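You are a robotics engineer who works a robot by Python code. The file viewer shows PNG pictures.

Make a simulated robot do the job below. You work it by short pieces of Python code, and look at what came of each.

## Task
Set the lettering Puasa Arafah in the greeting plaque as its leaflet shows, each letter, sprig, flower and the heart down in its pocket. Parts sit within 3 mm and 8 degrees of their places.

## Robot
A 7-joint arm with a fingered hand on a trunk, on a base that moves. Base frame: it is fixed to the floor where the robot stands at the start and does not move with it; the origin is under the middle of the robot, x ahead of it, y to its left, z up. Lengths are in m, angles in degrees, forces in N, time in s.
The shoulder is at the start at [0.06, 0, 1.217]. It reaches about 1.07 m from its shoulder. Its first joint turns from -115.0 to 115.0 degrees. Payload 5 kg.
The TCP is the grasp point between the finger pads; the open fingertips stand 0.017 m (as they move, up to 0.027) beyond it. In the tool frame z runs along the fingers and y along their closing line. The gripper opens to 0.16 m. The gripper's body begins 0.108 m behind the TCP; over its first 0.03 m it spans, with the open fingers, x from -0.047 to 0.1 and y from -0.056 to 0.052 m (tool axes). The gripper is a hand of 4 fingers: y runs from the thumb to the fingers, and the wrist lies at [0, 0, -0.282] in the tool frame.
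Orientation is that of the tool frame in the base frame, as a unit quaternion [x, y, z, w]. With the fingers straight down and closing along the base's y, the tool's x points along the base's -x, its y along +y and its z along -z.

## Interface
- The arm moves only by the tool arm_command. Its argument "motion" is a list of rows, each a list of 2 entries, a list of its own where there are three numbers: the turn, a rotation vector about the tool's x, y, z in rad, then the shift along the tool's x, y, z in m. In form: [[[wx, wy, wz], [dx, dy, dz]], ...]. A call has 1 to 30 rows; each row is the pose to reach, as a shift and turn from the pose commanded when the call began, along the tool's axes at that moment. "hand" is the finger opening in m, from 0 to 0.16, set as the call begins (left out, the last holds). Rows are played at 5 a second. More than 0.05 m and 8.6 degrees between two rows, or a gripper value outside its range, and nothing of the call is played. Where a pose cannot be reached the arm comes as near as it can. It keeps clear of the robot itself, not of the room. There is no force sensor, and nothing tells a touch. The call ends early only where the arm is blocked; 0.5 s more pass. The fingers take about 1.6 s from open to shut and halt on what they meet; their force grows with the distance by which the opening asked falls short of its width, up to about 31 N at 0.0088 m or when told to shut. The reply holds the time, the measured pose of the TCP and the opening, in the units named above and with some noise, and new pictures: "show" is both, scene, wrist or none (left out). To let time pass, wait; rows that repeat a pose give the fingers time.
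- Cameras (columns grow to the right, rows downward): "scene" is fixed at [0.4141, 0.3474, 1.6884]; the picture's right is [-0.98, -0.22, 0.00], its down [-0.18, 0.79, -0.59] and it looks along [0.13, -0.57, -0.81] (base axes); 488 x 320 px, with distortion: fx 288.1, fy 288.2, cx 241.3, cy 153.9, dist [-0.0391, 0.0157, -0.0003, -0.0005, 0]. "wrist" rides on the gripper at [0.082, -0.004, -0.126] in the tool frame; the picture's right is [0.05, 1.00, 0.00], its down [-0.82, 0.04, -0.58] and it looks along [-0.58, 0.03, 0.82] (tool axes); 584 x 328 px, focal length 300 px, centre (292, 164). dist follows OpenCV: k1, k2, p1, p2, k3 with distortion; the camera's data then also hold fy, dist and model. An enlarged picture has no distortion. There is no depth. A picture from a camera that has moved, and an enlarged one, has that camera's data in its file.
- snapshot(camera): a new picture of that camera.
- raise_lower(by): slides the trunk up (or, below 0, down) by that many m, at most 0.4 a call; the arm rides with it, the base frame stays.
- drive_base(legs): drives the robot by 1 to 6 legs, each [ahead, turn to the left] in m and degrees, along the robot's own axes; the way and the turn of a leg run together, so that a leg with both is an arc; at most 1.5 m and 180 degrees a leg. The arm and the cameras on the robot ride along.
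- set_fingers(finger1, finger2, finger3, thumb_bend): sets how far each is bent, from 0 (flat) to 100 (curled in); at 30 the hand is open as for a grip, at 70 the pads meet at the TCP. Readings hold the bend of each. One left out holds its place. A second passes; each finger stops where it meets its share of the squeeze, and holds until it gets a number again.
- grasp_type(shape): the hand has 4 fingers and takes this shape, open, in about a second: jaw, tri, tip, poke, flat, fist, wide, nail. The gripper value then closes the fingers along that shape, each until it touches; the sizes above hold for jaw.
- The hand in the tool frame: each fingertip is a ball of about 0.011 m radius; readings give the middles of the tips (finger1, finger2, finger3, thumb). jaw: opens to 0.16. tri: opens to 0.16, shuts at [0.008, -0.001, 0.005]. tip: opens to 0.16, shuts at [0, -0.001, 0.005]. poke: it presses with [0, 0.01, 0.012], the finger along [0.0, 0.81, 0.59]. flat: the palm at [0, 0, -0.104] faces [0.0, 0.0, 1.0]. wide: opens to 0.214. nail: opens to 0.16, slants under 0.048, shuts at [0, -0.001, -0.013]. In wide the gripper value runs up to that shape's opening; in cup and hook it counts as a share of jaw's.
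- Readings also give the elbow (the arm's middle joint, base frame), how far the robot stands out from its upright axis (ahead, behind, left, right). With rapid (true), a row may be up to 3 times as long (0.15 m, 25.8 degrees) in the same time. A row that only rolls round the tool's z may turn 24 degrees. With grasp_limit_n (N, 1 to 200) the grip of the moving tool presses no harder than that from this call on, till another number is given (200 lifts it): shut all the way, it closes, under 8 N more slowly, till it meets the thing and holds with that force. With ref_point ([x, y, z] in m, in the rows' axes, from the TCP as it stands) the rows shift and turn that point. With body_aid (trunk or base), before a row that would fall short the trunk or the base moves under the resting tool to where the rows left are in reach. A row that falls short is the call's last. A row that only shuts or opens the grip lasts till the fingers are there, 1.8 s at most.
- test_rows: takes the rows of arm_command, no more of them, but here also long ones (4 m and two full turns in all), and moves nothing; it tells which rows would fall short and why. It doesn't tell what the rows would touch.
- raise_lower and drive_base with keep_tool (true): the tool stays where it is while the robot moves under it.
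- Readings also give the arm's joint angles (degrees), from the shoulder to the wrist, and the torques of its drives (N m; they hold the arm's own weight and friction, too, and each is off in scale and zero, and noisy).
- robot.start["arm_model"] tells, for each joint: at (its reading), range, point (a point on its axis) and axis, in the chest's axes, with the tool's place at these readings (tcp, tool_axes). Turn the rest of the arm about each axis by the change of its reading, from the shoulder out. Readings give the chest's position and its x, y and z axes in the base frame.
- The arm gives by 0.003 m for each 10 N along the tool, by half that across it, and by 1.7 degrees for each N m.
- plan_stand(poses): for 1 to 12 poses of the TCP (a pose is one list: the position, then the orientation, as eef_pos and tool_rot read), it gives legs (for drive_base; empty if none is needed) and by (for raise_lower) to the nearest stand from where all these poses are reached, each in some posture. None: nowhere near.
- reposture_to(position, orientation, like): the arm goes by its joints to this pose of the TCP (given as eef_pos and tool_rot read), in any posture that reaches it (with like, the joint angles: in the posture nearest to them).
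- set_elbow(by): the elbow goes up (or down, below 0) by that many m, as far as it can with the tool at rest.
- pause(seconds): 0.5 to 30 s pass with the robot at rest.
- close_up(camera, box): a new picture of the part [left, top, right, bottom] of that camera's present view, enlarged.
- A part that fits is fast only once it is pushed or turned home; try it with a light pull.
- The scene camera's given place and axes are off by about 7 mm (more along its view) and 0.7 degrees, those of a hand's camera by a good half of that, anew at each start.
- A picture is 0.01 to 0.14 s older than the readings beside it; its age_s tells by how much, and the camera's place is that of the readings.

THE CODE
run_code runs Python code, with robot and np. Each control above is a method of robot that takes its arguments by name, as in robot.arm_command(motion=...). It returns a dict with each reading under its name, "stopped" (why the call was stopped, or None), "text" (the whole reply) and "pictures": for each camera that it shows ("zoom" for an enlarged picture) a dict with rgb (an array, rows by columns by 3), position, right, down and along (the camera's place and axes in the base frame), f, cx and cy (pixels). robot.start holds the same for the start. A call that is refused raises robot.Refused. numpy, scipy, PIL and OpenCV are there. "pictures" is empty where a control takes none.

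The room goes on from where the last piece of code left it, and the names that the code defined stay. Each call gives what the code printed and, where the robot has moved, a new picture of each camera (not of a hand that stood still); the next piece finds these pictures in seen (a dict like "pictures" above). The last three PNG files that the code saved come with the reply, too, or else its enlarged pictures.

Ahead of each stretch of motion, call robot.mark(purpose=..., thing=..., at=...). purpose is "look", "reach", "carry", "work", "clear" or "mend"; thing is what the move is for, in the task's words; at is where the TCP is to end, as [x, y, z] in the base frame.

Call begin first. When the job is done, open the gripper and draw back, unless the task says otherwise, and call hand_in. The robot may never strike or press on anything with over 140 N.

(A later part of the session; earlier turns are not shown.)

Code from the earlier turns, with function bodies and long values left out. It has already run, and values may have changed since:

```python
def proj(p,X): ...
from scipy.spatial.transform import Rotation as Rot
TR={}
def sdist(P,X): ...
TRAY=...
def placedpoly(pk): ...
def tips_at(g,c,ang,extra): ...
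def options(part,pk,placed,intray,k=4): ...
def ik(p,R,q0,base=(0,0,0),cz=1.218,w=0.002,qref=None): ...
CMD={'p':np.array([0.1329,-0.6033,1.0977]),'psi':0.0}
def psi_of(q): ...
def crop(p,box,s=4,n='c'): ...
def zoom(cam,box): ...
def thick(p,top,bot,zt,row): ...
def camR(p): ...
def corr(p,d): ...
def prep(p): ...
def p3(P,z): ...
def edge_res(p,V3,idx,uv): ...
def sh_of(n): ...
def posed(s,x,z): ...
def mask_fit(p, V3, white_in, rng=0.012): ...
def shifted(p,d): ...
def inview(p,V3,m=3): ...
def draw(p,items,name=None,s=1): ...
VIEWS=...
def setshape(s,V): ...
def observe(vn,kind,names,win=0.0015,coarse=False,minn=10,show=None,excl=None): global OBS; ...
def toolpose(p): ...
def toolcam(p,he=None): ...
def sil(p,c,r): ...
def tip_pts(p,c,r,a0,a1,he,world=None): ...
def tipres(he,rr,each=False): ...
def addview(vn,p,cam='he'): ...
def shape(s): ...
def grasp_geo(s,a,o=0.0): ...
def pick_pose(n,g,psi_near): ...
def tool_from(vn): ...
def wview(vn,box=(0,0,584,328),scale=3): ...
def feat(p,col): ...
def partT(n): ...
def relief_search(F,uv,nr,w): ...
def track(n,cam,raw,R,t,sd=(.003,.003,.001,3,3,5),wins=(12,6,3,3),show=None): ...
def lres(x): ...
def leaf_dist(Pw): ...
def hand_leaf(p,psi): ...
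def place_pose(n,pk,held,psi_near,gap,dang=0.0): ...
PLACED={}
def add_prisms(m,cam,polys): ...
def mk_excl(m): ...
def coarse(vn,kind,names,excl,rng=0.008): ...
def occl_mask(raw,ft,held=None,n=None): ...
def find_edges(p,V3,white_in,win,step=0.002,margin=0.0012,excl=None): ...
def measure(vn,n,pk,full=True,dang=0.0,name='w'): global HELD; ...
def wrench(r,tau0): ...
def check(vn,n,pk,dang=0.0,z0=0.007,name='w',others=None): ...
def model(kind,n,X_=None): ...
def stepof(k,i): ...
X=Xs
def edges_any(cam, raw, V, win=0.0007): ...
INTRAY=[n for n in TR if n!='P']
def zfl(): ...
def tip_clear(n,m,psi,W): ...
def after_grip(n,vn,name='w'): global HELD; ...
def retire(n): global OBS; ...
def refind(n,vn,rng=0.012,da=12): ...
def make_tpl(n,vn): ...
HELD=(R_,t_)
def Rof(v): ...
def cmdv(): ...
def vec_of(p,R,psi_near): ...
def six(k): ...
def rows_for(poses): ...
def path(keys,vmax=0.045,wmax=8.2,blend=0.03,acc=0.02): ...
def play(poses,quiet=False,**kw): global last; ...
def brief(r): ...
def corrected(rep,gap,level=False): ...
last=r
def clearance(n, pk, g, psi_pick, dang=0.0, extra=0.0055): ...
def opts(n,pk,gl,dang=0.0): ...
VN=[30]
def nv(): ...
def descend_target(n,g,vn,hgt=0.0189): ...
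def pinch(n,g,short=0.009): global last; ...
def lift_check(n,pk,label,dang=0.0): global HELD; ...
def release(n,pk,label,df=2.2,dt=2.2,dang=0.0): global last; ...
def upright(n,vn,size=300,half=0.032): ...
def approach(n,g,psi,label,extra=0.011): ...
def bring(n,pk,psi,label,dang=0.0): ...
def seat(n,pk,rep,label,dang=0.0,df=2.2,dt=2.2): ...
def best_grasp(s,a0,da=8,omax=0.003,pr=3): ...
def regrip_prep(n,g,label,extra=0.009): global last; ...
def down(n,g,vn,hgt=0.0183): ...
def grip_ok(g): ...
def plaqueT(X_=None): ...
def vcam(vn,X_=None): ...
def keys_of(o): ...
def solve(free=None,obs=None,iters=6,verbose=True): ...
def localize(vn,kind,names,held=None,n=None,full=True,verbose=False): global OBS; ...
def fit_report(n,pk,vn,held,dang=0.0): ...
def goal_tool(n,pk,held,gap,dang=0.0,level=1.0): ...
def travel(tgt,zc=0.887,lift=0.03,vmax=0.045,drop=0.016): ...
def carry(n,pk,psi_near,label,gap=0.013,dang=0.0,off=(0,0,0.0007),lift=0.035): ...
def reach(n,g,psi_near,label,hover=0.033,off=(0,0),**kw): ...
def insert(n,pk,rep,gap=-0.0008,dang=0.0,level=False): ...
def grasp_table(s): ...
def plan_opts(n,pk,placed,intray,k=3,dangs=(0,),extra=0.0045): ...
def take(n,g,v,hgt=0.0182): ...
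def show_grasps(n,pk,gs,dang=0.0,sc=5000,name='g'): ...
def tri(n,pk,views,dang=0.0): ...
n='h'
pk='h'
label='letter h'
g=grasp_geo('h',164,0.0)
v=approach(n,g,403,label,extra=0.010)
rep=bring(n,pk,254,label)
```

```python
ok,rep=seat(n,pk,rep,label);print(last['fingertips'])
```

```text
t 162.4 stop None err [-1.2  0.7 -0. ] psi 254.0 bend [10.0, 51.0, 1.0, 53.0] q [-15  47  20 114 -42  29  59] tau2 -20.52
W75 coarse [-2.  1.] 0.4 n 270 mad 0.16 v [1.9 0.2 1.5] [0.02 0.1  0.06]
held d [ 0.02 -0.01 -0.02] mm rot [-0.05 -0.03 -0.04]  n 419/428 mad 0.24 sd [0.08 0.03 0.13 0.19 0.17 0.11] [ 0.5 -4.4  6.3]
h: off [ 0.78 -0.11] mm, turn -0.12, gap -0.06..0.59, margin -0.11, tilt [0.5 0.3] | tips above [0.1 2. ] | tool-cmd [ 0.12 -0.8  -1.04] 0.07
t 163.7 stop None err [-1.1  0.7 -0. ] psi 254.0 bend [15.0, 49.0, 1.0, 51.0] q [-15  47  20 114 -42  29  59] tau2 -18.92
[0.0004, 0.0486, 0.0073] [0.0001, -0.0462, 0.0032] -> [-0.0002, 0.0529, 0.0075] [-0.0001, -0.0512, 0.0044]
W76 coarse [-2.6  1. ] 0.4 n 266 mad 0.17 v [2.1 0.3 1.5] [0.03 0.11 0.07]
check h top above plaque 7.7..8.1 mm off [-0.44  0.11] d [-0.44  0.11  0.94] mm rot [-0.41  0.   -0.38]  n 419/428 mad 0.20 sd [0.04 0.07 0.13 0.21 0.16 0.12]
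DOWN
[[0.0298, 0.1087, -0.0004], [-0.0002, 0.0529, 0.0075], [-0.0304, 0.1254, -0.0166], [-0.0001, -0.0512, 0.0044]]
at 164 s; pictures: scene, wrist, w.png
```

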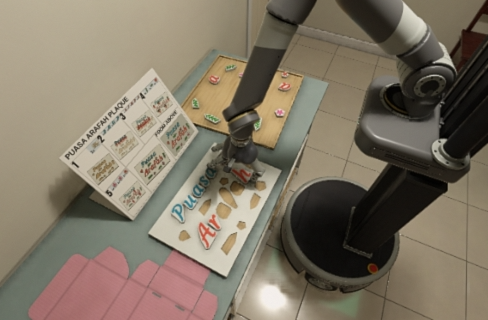

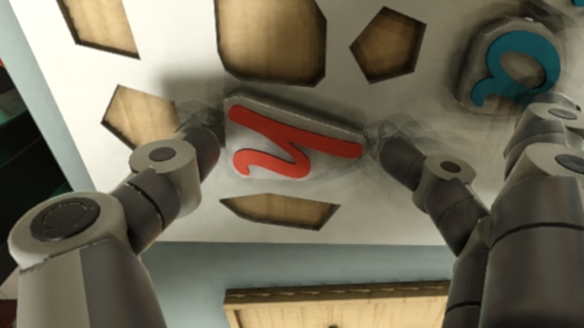

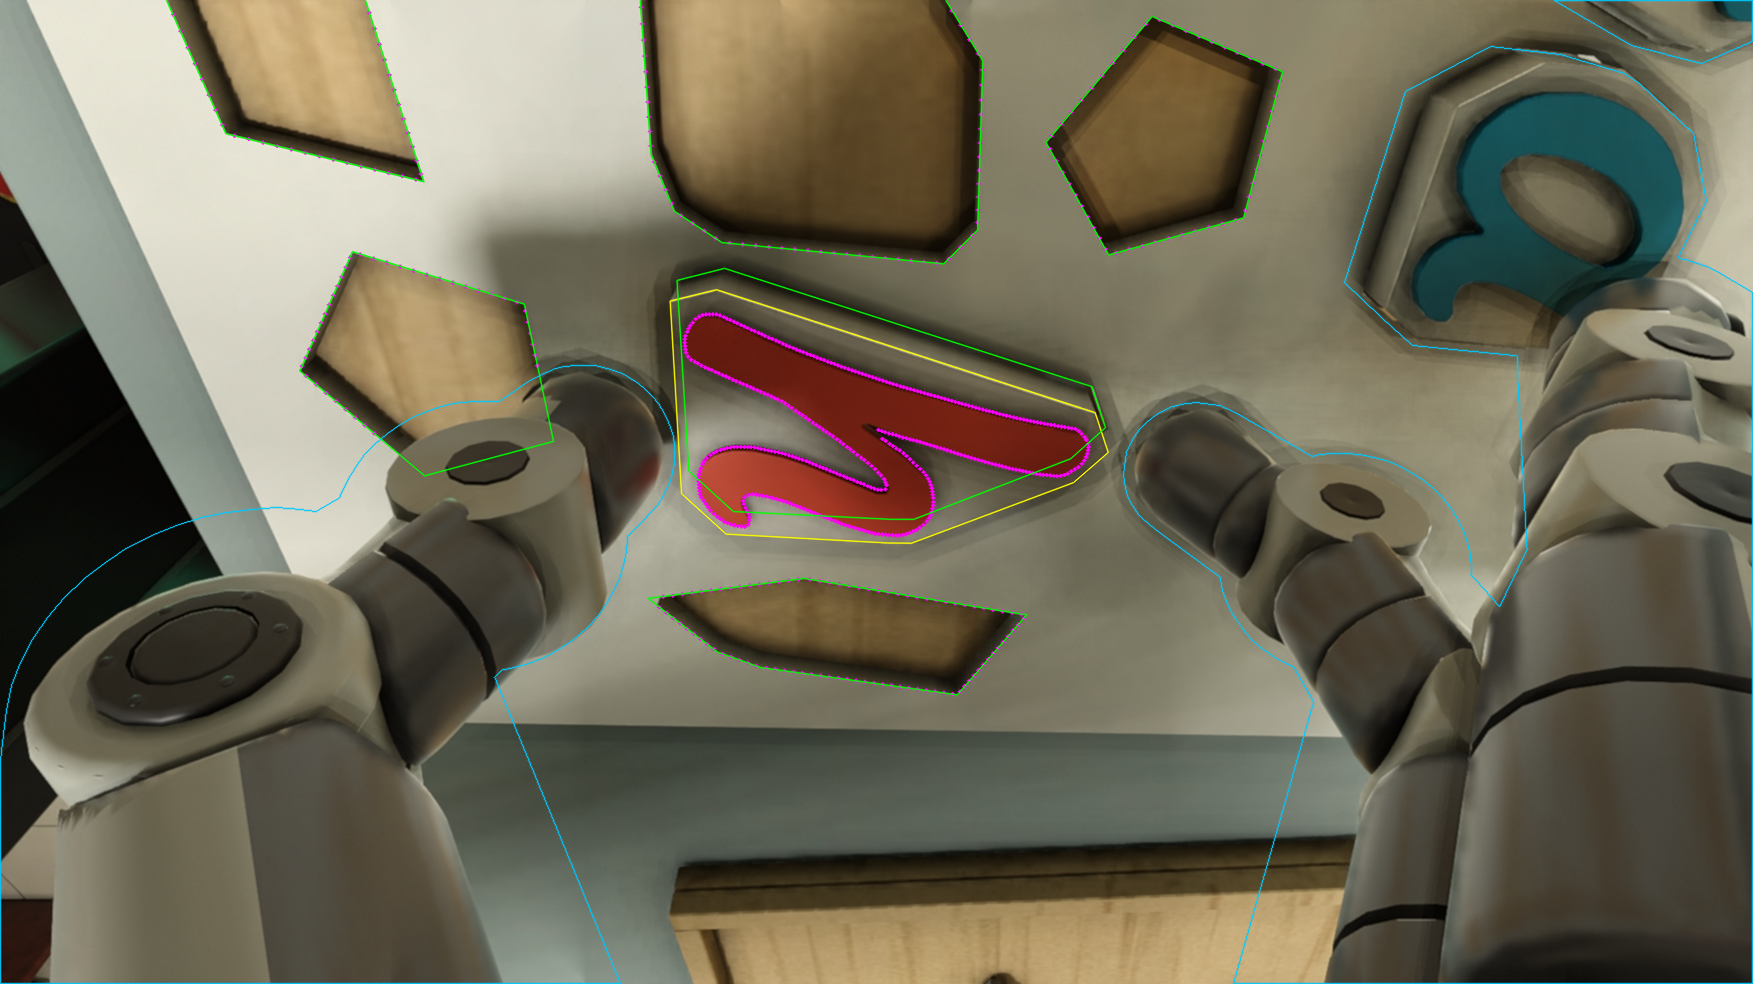

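```python
print(check('W76','baB','ba2',name='chk',others=[])[0].round(1))
allp=list(PLACED)+['f']
plan_opts('raB','ra2',allp,[k for k in INTRAY if k!='f'],4);plan_opts('raA','ra1',allp,[k for k in INTRAY if k!='f'],4)
plan_opts('raB','ra1',allp,[k for k in INTRAY if k!='f'],3);plan_opts('raA','ra2',allp,[k for k in INTRAY if k!='f'],3)
n='f';pk='f';label='letter f';g=grasp_geo('f',42,0.0);clearance(n,pk,g,310)
v=approach(n,g,310,label,extra=0.011)
```

```text
check baB top above plaque 8.9..9.3 mm off [-1.44  0.98] d [-1.44  0.98  2.09] mm rot [ 0.36 -0.34  0.77]  n 240/282 mad 0.48 sd [0.1  0.07 0.14 0.18 0.14 0.1 ]
[9.3 9.3 9.3 9.2 9.1 8.9 8.9 9.  9.1 9.2]
  raB->ra2 sc  3.7 a 166 o  0.0 dang    0 w 48.1 n  -2   4 worst  4 | tray 20.0 plaque f 20.2 t  5.4 | psi 166 -> 435 leaf 365 174
  raB->ra2 sc  3.7 a 166 o  0.0 dang    0 w 48.1 n  -2   4 worst  4 | tray 16.4 plaque f  7.0 t 19.3 | psi 346 -> 255 leaf 309 121
  raB->ra2 sc  4.7 a 126 o  0.0 dang    0 w 60.8 n  -0  -1 worst  6 | tray  7.8 plaque f  3.6 t 13.0 | psi 306 -> 215 leaf 303 133
  raB->ra2 sc  6.3 a 128 o -1.0 dang    0 w 60.9 n  -0  -3 worst  5 | tray 11.6 plaque f 15.0 t  3.8 | psi 128 -> 397 leaf 355 189
  raA->ra1 sc  5.8 a 128 o -1.0 dang    0 w 60.9 n  -0  -3 worst  5 | tray  2.4 plaque f  5.5 t 16.0 | psi 225 -> 217 leaf 192 128
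  raA->ra1 sc  7.5 a   2 o  0.0 dang    0 w 50.0 n   2  -4 worst 10 | tray  2.2 plaque f 10.1 t  4.1 | psi 279 -> 271 leaf 183 117
  raA->ra1 sc  7.7 a 166 o  0.0 dang    0 w 48.1 n  -2   4 worst  4 | tray  0.7 plaque f 19.1 t 13.5 | psi 263 -> 255 leaf 175 119
  raA->ra1 sc 16.1 a 128 o -1.0 dang    0 w 60.9 n  -0  -3 worst  5 | tray -1.2 plaque f 17.4 t  3.8 | psi 405 -> 397 leaf 185 187
  raB->ra1 sc  3.7 a 166 o  0.0 dang    0 w 48.1 n  -2   4 worst  4 | tray 20.0 plaque f 14.7 t 18.2 | psi 166 -> 435 leaf 365 172
  raB->ra1 sc  3.7 a 166 o  0.0 dang    0 w 48.1 n  -2   4 worst  4 | tray 16.4 plaque f 19.1 t 13.5 | psi 346 -> 255 leaf 309 119
  raB->ra1 sc  5.8 a 128 o -1.0 dang    0 w 60.9 n  -0  -3 worst  5 | tray  8.3 plaque f  5.5 t 16.0 | psi 308 -> 217 leaf 303 128
  raA->ra2 sc  4.7 a 126 o  0.0 dang    0 w 60.8 n  -0  -1 worst  6 | tray  4.0 plaque f  3.6 t 13.0 | psi 223 -> 215 leaf 195 133
  raA->ra2 sc  7.7 a 166 o  0.0 dang    0 w 48.1 n  -2   4 worst  4 | tray  0.7 plaque f  7.0 t 19.3 | psi 263 -> 255 leaf 175 121
  raA->ra2 sc 15.5 a 126 o  0.0 dang    0 w 60.8 n  -0  -1 worst  6 | tray  0.5 plaque f 14.6 t  1.6 | psi 403 -> 395 leaf 183 191
f->f a=42 w=32.9 n=(2, -3) psi 310 -> 313 | tray f,t [21.4 49.4] rim [ 57.  106.2] | plaque f,t [43.3 38.7] | leaflet 41 138
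to [  0.6203  -0.4589   0.8617 309.6379   0.       0.    ] 10 rows, bow 0.00, leaflet 43.2 mm, every row is in reach
t 166.3 stop None err [ 1.6  0.9 -1.8] psi 309.7 bend [6.0, 59.0, 3.0, 59.0] q [ 25  52  32 101 -54  46 -32] tau2 -21.48
W77 coarse [-0.2 -0.8] 0.35 n 213 mad 0.32 v [ 0.5 -0.1  1. ] [0.03 0.07 0.01]
tpl 386
[0.0005, 0.0331, 0.0068] [0.0004, -0.035, 0.0036] [('f', 101)]
at 166 s; pictures: scene, wrist, chk.png, hov.png
```

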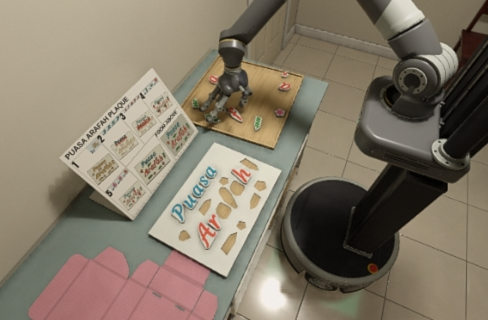

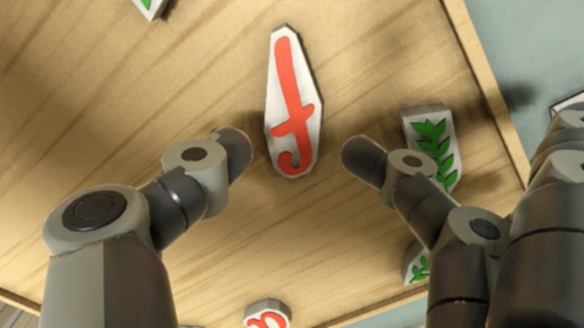

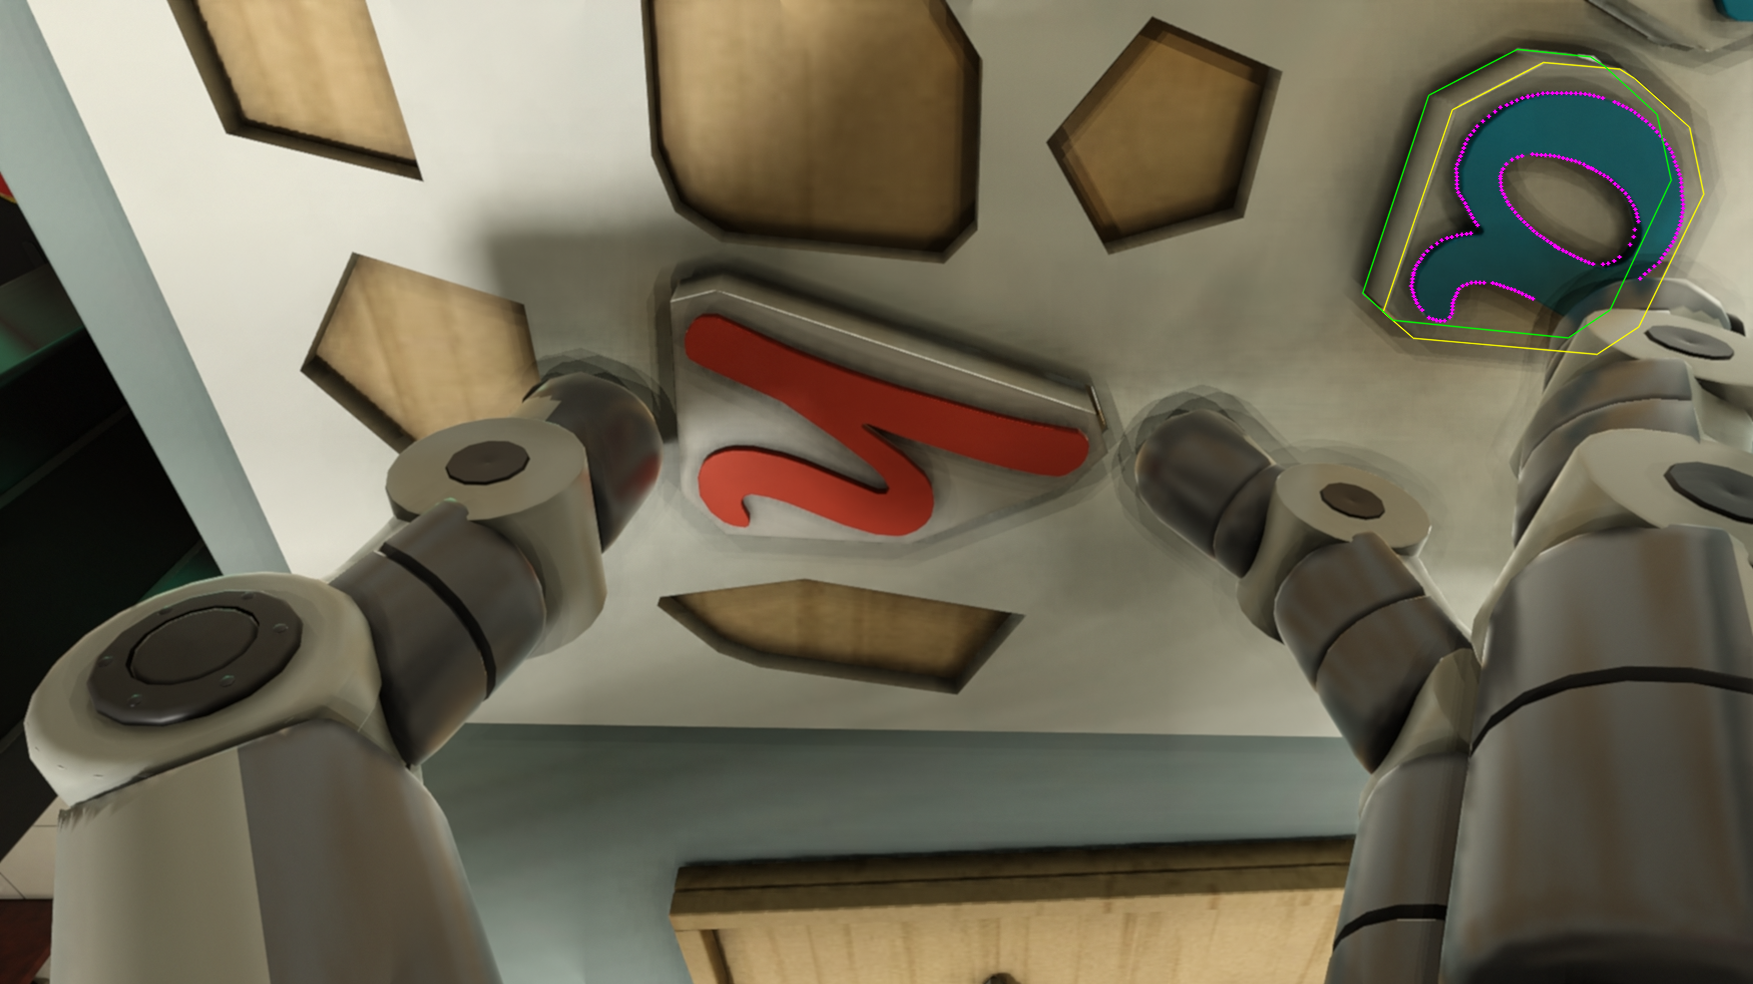

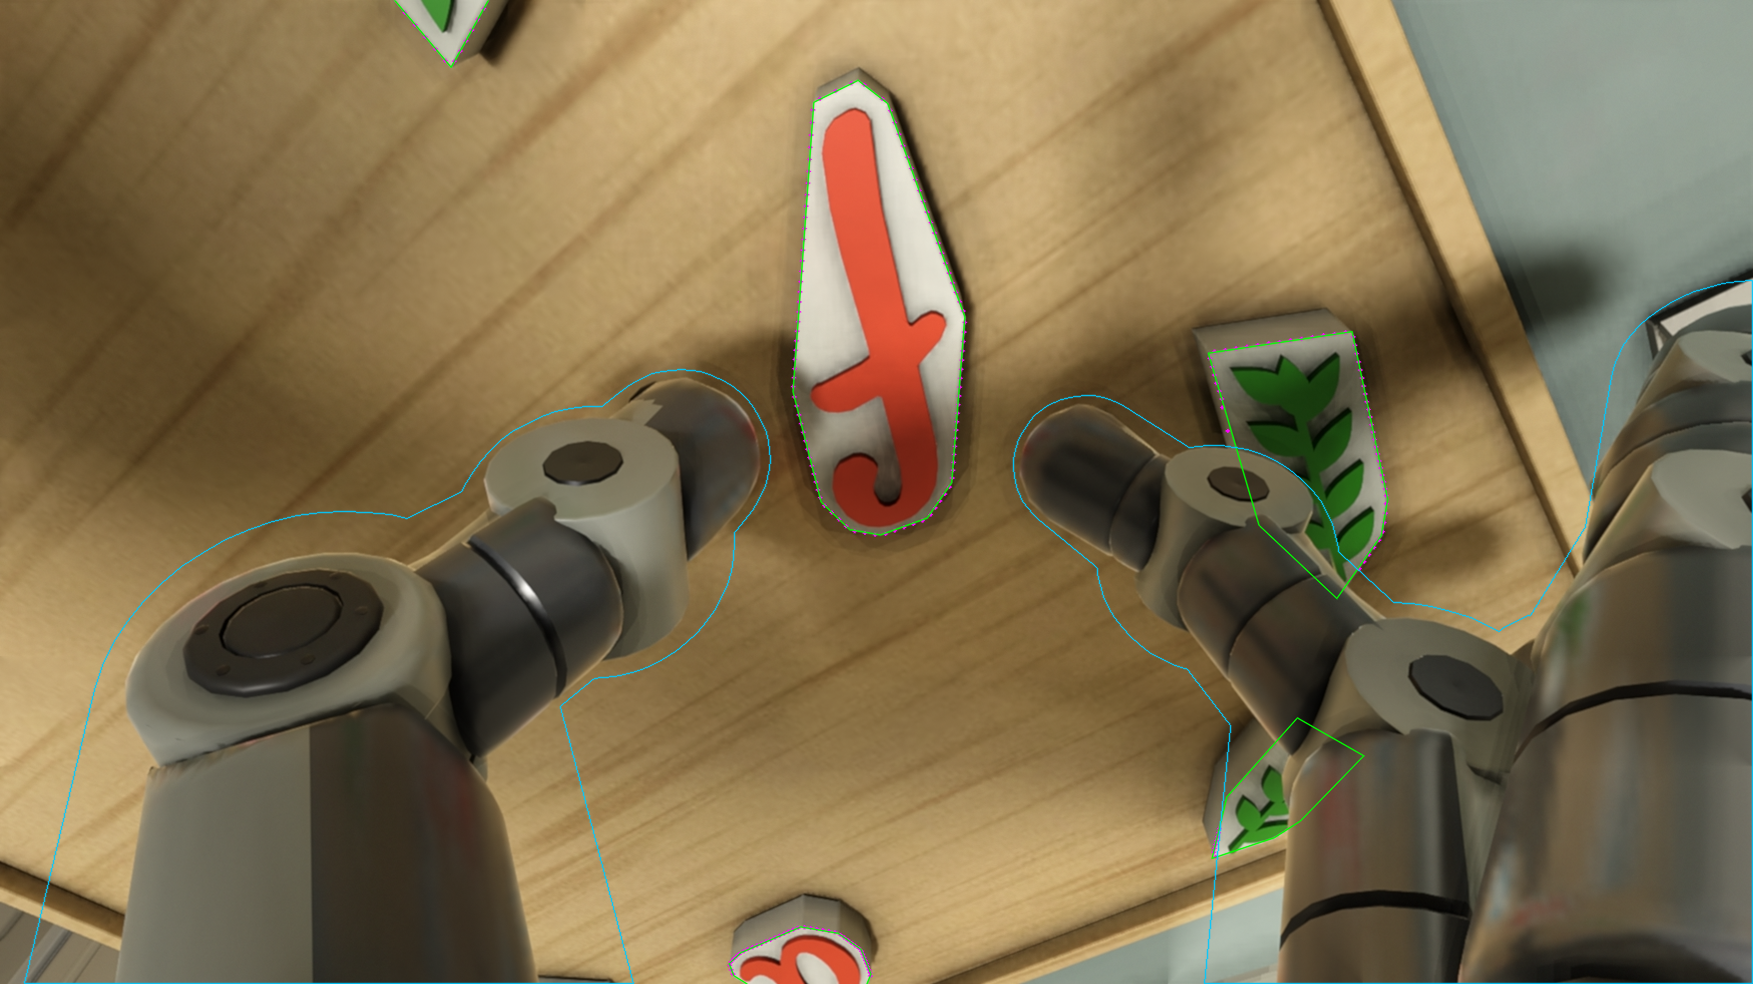

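```python
def spare(z=None):
    Rt=tool_from('W%d'%VN[0])[2];p=CMD['p'].copy()
    if z is not None:p[2]=z
    tray=TRAY+(X['t_A'][:2]-TR['A'][:2])
    for i in(0,2):
        q=Rt@np.array(last['fingertips'][i])+p
        d=sorted([(float(sdist(model('part',o)[:,:2],q[None,:2])[0]),o) for o in INTRAY]+[(float(sdist(model('pock',o)[:,:2],q[None,:2])[0]),o) for o in PLACED])[0]
        print('finger',i+1,last['fingertips'][i],'bottom z %.4f'%(q[2]-0.011),'over floor %.1f'%((q[2]-0.011-zfl())*1e3),'nearest',d,'rim %.1f'%(sdist(tray,q[None,:2])[0]*1e3))
spare(zfl()+0.018)
for k,V in VIEWS.items():
    if 'r' in V and 'bend' in V['r']:print(k,V['r']['bend'],V['r'].get('shape'),end=' | ')
```

```text
finger 1 [0.0301, 0.118, -0.0089] bottom z 0.8258 over floor 16.0 nearest (0.03241744729963972, 'lA') rim 16.6
finger 3 [-0.0298, 0.1225, -0.0119] bottom z 0.8287 over floor 18.9 nearest (0.007864158923084803, 'lA') rim -19.6
W4 [2.0, 57.0, 2.0, 56.0] tip | W5 [8.0, 61.0, 8.0, 60.0] tip | W6 [25.0, 61.0, 25.0, 61.0] tip | W7 [26.0, 61.0, 26.0, 61.0] tip | W8 [26.0, 61.0, 26.0, 61.0] tip | W9 [26.0, 61.0, 26.0, 61.0] tip | W10 [26.0, 61.0, 26.0, 61.0] tip | W11 [26.0, 61.0, 26.0, 61.0] tip | W12 [26.0, 61.0, 26.0, 61.0] tip | W13 [26.0, 61.0, 26.0, 61.0] tip | W14 [26.0, 61.0, 26.0, 61.0] tip | W15 [26.0, 61.0, 26.0, 61.0] tip | W16 [26.0, 61.0, 26.0, 61.0] tip | W17 [26.0, 58.0, 26.0, 58.0] tip | W18 [2.0, 57.0, 2.0, 57.0] tip | W19 [13.0, 61.0, 13.0, 61.0] tip | W20 [1.0, 61.0, 0.0, 61.0] fingers | W21 [0.0, 61.0, 0.0, 63.0] fingers | W22 [0.0, 61.0, 0.0, 62.0] fingers | W23 [0.0, 56.0, 0.0, 56.0] fingers | W24 [0.0, 56.0, 0.0, 63.0] fingers | W25 [0.0, 56.0, 0.0, 66.0] fingers | W26 [0.0, 56.0, 0.0, 68.0] fingers | W27 [0.0, 56.0, 0.0, 68.0] fingers | W28 [0.0, 56.0, 0.0, 68.0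] fingers | W29 [0.0, 54.0, 0.0, 62.0] fingers | W30 [1.0, 57.0, 1.0, 57.0] tip | W31 [1.0, 57.0, 1.0, 57.0] tip | W32 [1.0, 59.0, 0.0, 63.0] fingers | W33 [1.0, 59.0, 0.0, 62.0] fingers | W34 [1.0, 59.0, 0.0, 62.0] fingers | W35 [1.0, 59.0, 0.0, 62.0] fingers | W36 [1.0, 57.0, 0.0, 60.0] fingers | W37 [1.0, 57.0, 1.0, 57.0] tip | W38 [1.0, 57.0, 1.0, 57.0] tip | W39 [1.0, 60.0, 0.0, 62.0] fingers | W40 [1.0, 60.0, 0.0, 61.0] fingers | W41 [1.0, 60.0, 0.0, 61.0] fingers | W42 [1.0, 57.0, 0.0, 58.0] fingers | W43 [1.0, 57.0, 1.0, 57.0] tip | W44 [1.0, 57.0, 1.0, 57.0] tip | W45 [1.0, 60.0, 0.0, 62.0] fingers | W46 [1.0, 61.0, 0.0, 61.0] fingers | W47 [1.0, 57.0, 0.0, 57.0] fingers | W48 [1.0, 59.0, 0.0, 61.0] fingers | W49 [1.0, 59.0, 0.0, 62.0] fingers | W50 [1.0, 59.0, 0.0, 62.0] fingers | W51 [1.0, 59.0, 0.0, 62.0] fingers | W52 [1.0, 59.0, 0.0, 62.0] fingers | W53 [1.0, 57.0, 0.0, 59.0] fingers | W54 [1.0, 59.0, 1.0, 59.0] tip | W55 [1.0, 59.0, 1.0, 59.0] tip | W56 [1.0, 59.0, 1.0, 59.0] tip | W57 [0.0, 62.0, 1.0, 63.0] fingers | W58 [0.0, 62.0, 1.0, 64.0] fingers | W59 [0.0, 62.0, 1.0, 64.0] fingers | W60 [0.0, 62.0, 1.0, 64.0] fingers | W61 [0.0, 62.0, 1.0, 64.0] fingers | W62 [0.0, 61.0, 1.0, 60.0] fingers | W63 [1.0, 54.0, 1.0, 54.0] tip | W64 [1.0, 54.0, 1.0, 54.0] tip | W65 [0.0, 56.0, 1.0, 59.0] fingers | W66 [0.0, 56.0, 1.0, 59.0] fingers | W67 [0.0, 56.0, 1.0, 59.0] fingers | W68 [0.0, 56.0, 1.0, 59.0] fingers | W69 [0.0, 55.0, 1.0, 58.0] fingers | W70 [3.0, 49.0, 1.0, 49.0] tip | W71 [3.0, 49.0, 1.0, 49.0] tip | W72 [9.0, 51.0, 1.0, 53.0] fingers | W73 [10.0, 51.0, 1.0, 53.0] fingers | W74 [10.0, 51.0, 1.0, 53.0] fingers | W75 [10.0, 51.0, 1.0, 53.0] fingers | W76 [15.0, 49.0, 1.0, 51.0] fingers | W77 [6.0, 59.0, 3.0, 59.0] tip |
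at 166 s; pictures: none, as the robot has not moved
```

```python
if take(n,g,v):
    print(lift_check(n,pk,label),HELD[1])
```

```text
shift [ -3.3   0.4 -32.7] -0.09 nearest lA 21.4 mm, rim 56.1 mm
t 167.8 stop None err [ 0.4  1.4 -1.2] psi 309.7 bend [2.0, 59.0, 6.0, 59.0] q [ 24  56  31 101 -56  43 -28] tau2 -22.24
W78 coarse [-0.2  0.4] 0.37 n 142 mad 0.23 v [-0.9  0.7 -0.6] [0.04 0.13 0.04]
tool-floor 18.1 aim in tool [-1.8  1.1] tips [0.0005, 0.0331, 0.0068] [0.0004, -0.035, 0.0036]
t 169.1 stop None err [ 0.6  0.5 -2.2] psi 309.8 bend [0.0, 62.0, 12.0, 64.0] q [ 24  56  31 101 -56  42 -28] tau2 -20.9
N 64.3 [-0.0001, 0.0272, 0.0066] [0.0005, -0.0252, 0.0045] centres-w 19.5
W79 coarse [-2.  -3.8] 0.16 n 33 mad 0.38 v [ 2.5  0.5 -2.3] [-0.04  0.21 -0.04]
moved d [-0.04 -0.6   0.86] mm rot [-2.82 -0.94 10.47]  n 87/386 mad 0.89 sd [0.41 0.32 0.73 0.71 0.59 0.26] | tool-floor 21.6 in tool [-3.5 -1.9  8.7]
at 170 s; pictures: scene, wrist, w.png
```

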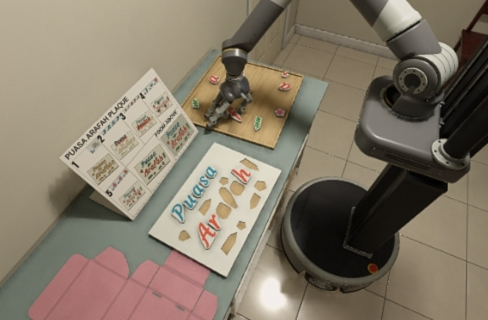

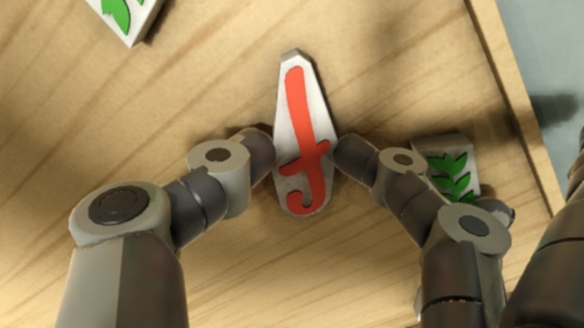

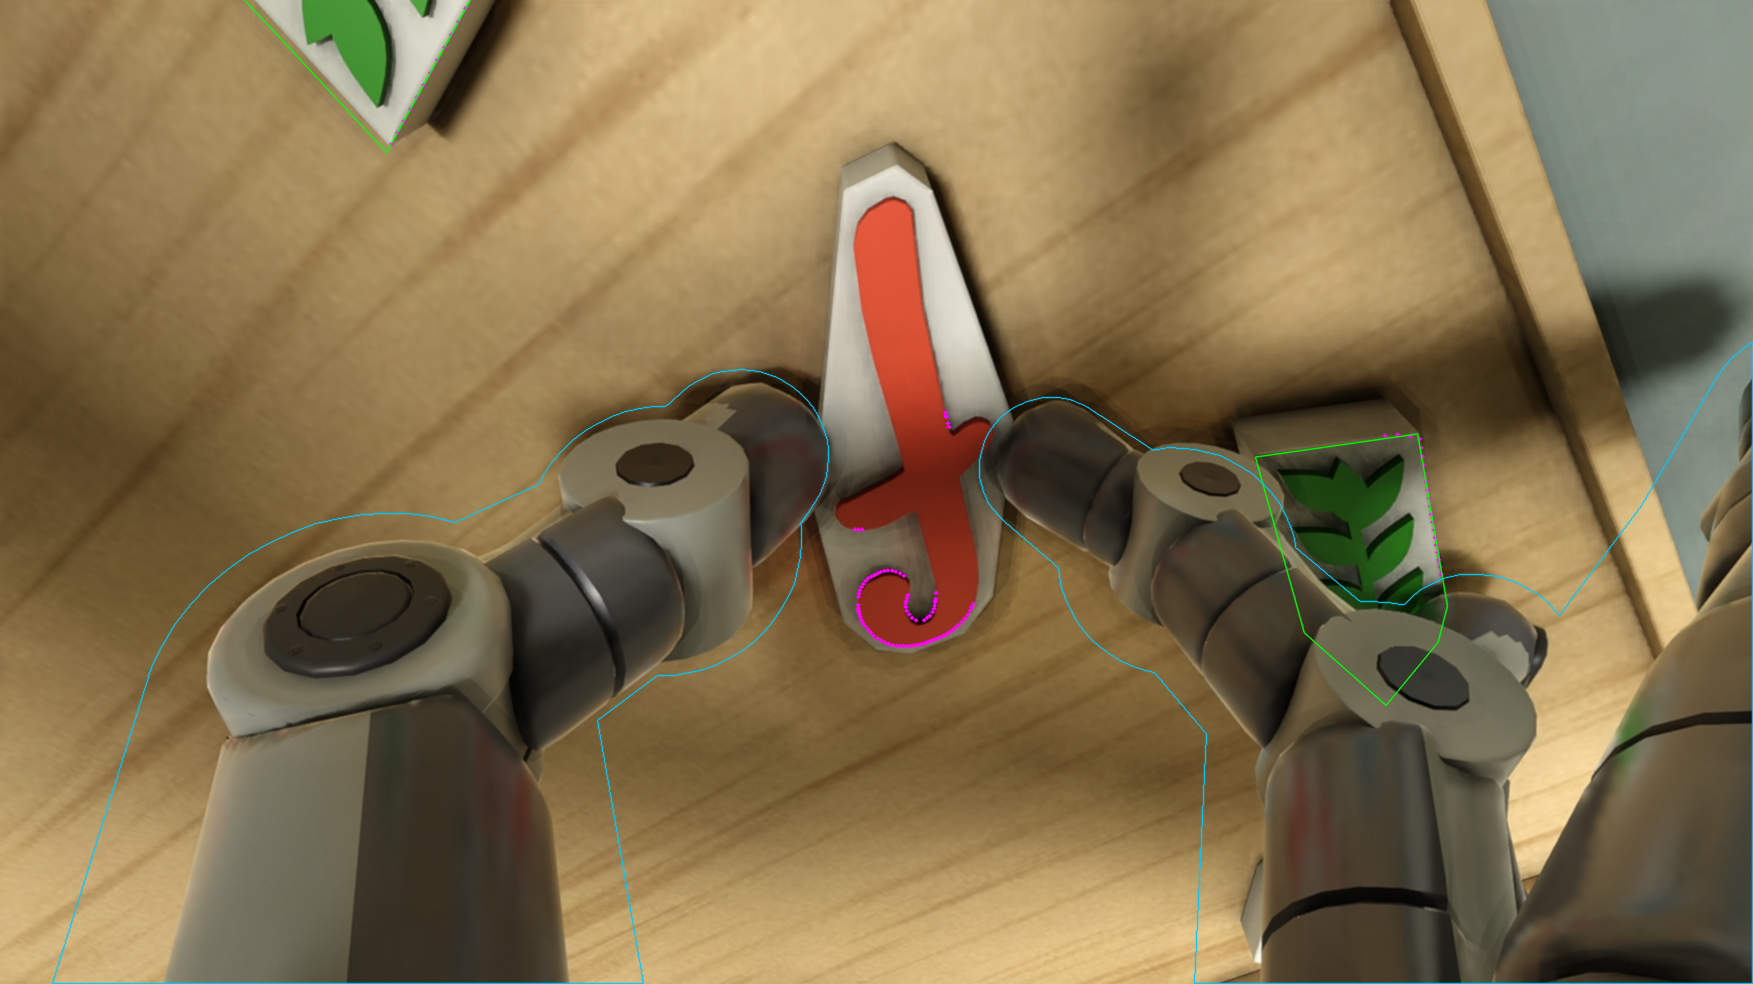

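```python
def track_multi(n,vn,R0,t0,sd=(.003,.003,.001,3,3,5),angs=(-12,-8,-4,0,4,8,12),dys=(-0.002,0,0.002)):
    W=VIEWS[vn]['p'];best=None
    for a in angs:
        for dy in dys:
            o=track(n,toolcam(W),W,Rot.from_euler('z',a,degrees=True).as_matrix()@R0,t0+[0,dy,0],sd=sd)
            mad=float(o[2].split('mad ')[1].split()[0]);s=o[4]-0.3*mad
            if best is None or s>best[0]:best=(s,o)
    o=best[1];o=track(n,toolcam(W),W,o[0],o[1],sd=(.003,.003,.002,6,6,5))
    draw(W,[('pts',o[3],(255,0,255)),('poly',proj(toolcam(W),p3(shape(sh_of(n)),0)@o[0].T+o[1]),(255,255,0))],'w');print(o[2],np.round(o[1]*1e3,1));return o
W=VIEWS['W78']['p'];tp,_,Rt=tool_from('W78');x=X['t_f']
R0=Rt.T@Rot.from_euler('z',x[2],degrees=True).as_matrix();t0=Rt.T@(np.r_[x[:2],X['zt'][0]]-tp)
o0=track_multi('f','W78',R0,t0,angs=(0,),dys=(0,))
v=nv();o=track_multi('f',v,o0[0],o0[1]);print(np.degrees(Rot.from_matrix(o[0]@o0[0].T).as_rotvec()));print(VIEWS[v]['r']['fingertips'],VIEWS[v]['r']['bend'])
```

```text
d [ 0.   -0.   -0.01] mm rot [-0.    0.01  0.  ]  n 386/386 mad 0.13 sd [0.08 0.01 0.14 0.25 0.12 0.02] [-1.5  0.6  5.8]
d [ 0.   -0.   -0.01] mm rot [ 0.03  0.   -0.  ]  n 385/386 mad 0.19 sd [0.09 0.02 0.15 0.24 0.12 0.02] [-1.3  3.4  5.5]
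[3.7019 0.3482 0.0796]
[[0.0299, 0.126, -0.0174], [-0.0001, 0.0272, 0.0066], [-0.0297, 0.1108, -0.0028], [0.0005, -0.0252, 0.0045]] [0.0, 62.0, 12.0, 64.0]
at 170 s; pictures: w.png
```

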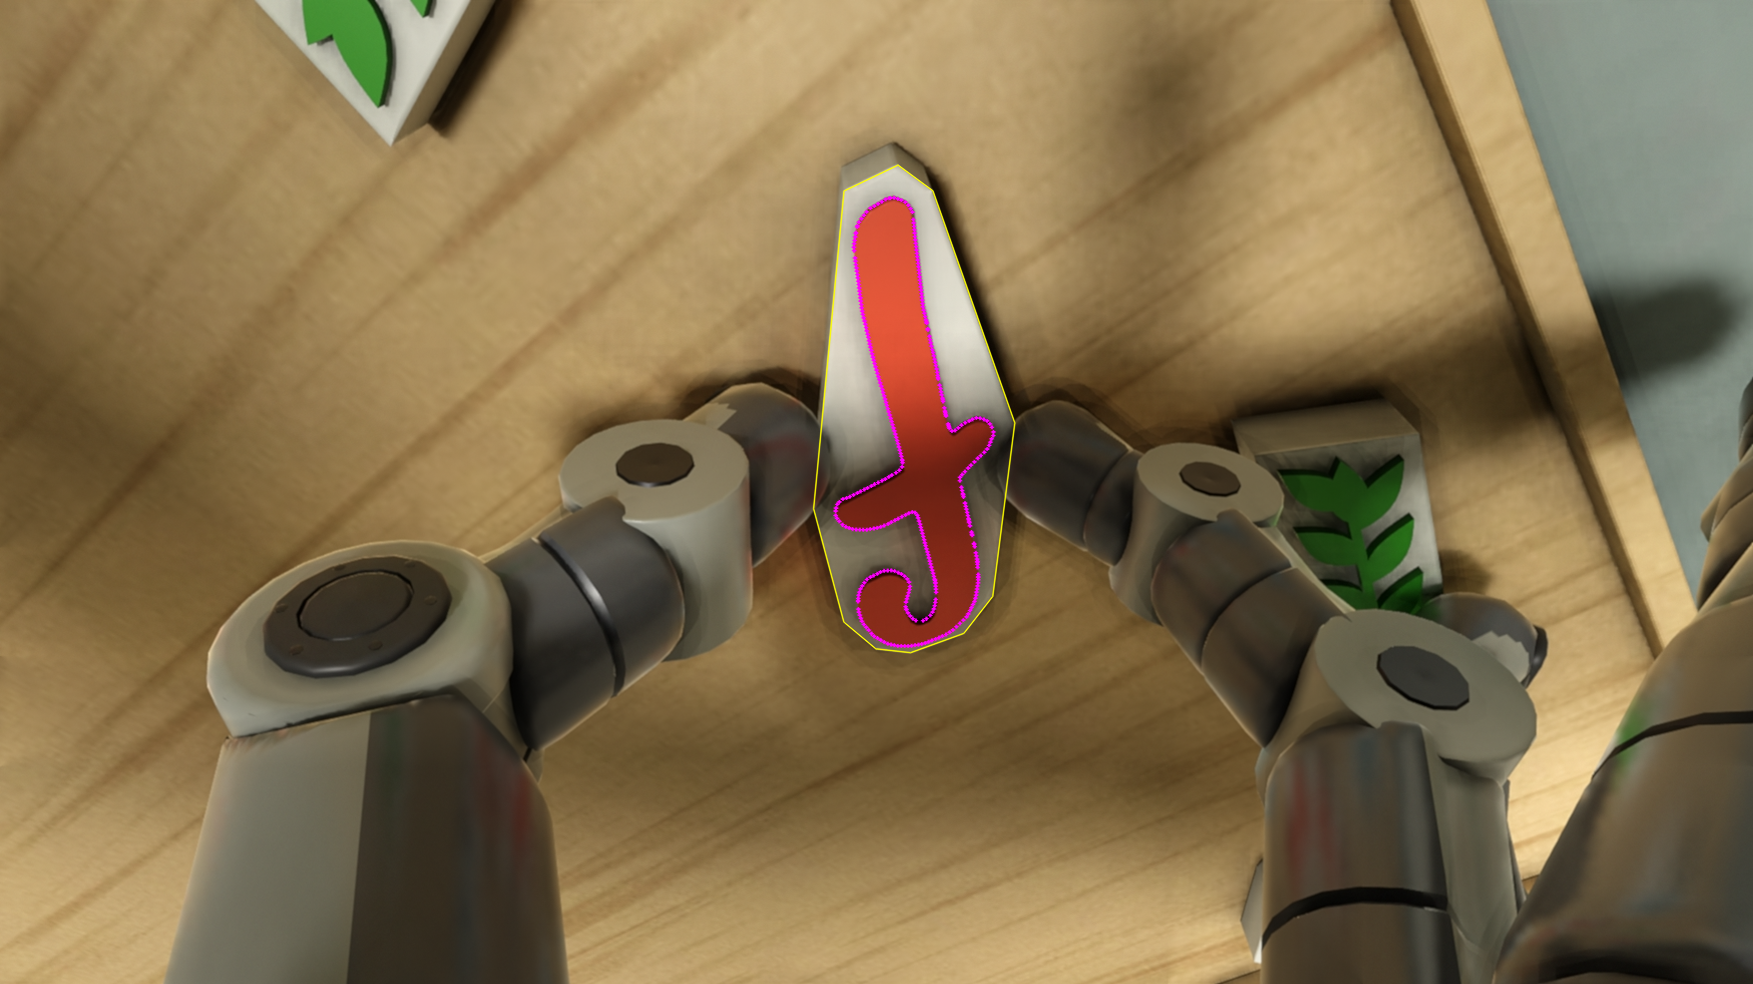

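```python
HELD=(o[0],o[1])
def after_grip(n,vn,name='w'):
    global HELD
    pv='W%d'%(int(vn[1:])-1);tp,_,Rt=tool_from(pv);R0,t0=partT(n)
    W=VIEWS[pv]['p'];o0=track(n,toolcam(W),W,Rt.T@R0,Rt.T@(t0-tp),sd=(.003,.003,.001,2,2,5))
    o=track_multi(n,vn,o0[0],o0[1],angs=(-8,-4,0,4,8));HELD=(o[0],o[1])
    print('moved in pinch',np.round((o[1]-o0[1])*1e3,1),np.round(np.degrees(Rot.from_matrix(o[0]@o0[0].T).as_rotvec()),1),'seen %.2f'%o[4])
print(lift_check(n,pk,label),HELD[1],last['bend'],last['fingertips'])
```

```text
t 170.9 stop None err [ 0.8 -0.6 -0.5] psi 309.7 bend [0.0, 63.0, 14.0, 64.0] q [ 25  54  32 101 -56  44 -29] tau2 -20.61
[-0.0001, 0.0231, 0.0072] [-0.0001, -0.0281, 0.0062]
lifted d [-0.05 -0.96  1.53] mm rot [-3.5  -0.82  7.23]  n 65/386 mad 0.48 sd [0.86 0.42 1.13 1.01 0.61 0.77] [-1.4  2.5  7. ]
False [-0.0013  0.0034  0.0055] [0.0, 63.0, 14.0, 64.0] [[0.0299, 0.126, -0.0174], [-0.0001, 0.0231, 0.0072], [-0.0297, 0.1088, -0.0015], [-0.0001, -0.0281, 0.0062]]
at 171 s; pictures: scene, wrist, w.png
```

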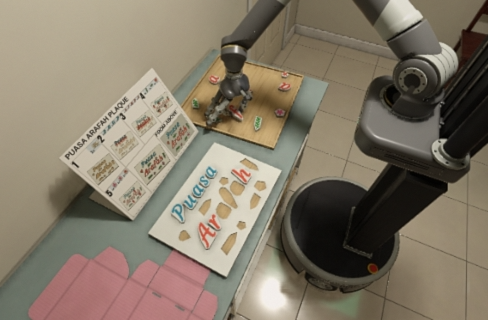

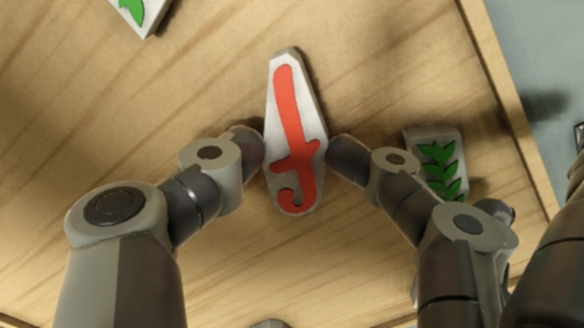

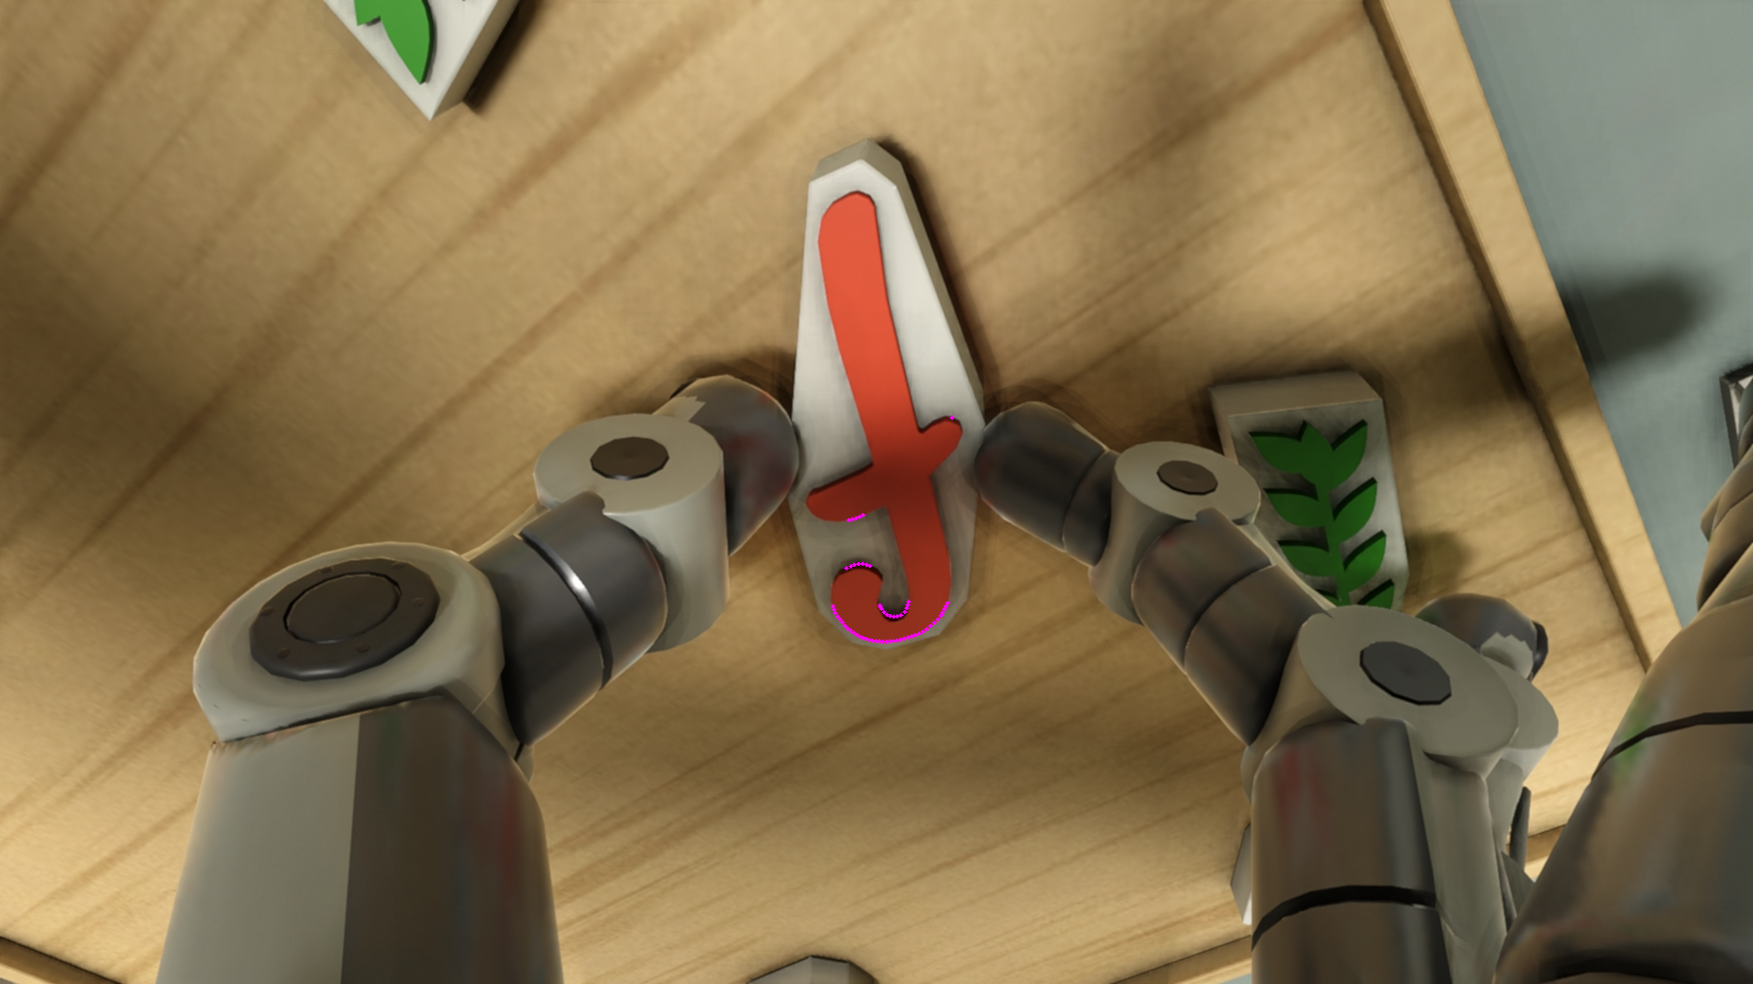

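```python
def midy(vn):f=VIEWS[vn]['r']['fingertips'];return (f[1][1]+f[3][1])/2
def lift_check(n,pk,label,dang=0.0):
    global HELD
    pv='W%d'%VN[0]
    robot.mark(purpose='carry',thing=label,at=goal_tool(n,pk,HELD,0,dang)[0].tolist())
    r=play(path([cmdv()+[0,0,0.012,0,0,0]],vmax=0.008,acc=0.008));print(r['fingertips'])
    v=nv();o=track_multi(n,v,HELD[0],HELD[1]+[0,midy(v)-midy(pv),0],sd=(.003,.003,.002,8,5,5),angs=(-4,0,4));ok=o[4]>0.8
    print('moved in lift',np.round((o[1]-HELD[1])*1e3,1),np.round(np.degrees(Rot.from_matrix(o[0]@HELD[0].T).as_rotvec()),1))
    if ok:HELD=(o[0],o[1])
    return ok and HELD[1][2]<0.0085
v='W%d'%VN[0];o=track_multi(n,v,HELD[0],HELD[1]+[0,-0.0035,0],sd=(.003,.003,.002,8,5,5),angs=(-4,0,4))
print(np.round(np.degrees(Rot.from_matrix(o[0]@HELD[0].T).as_rotvec()),1),o[0][:,2]);HELD=(o[0],o[1])
p,Rt=goal_tool(n,pk,HELD,0.0,0.0);print(vec_of(p,Rt,313))
for i in(0,2):
    q=Rt@np.array(last['fingertips'][i])+p
    print(i+1,'over plaque %.1f'%((q[2]-0.011-X['zp'][0])*1e3),sorted([(round(float(sdist(model('pock',o_)[:,:2],q[None,:2])[0]),4),o_) for o_ in PLACED])[:2])
```

```text
d [-0.01  0.    0.01] mm rot [-0.   -0.01 -0.  ]  n 386/386 mad 0.19 sd [0.09 0.01 0.15 0.26 0.12 0.03] [-1.6 -1.6  7. ]
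[-7.5 -0.1 -0. ] [-0.0087 -0.0716 -0.9974]
[  0.554   -0.0814   0.8346 312.2929   4.1075  -0.499 ]
1 over plaque 16.7 [(0.0089, 'A'), (0.036, 'r')]
3 over plaque 2.6 [(-0.0057, 'u'), (0.027, 'ba1')]
at 171 s; pictures: w.png
```

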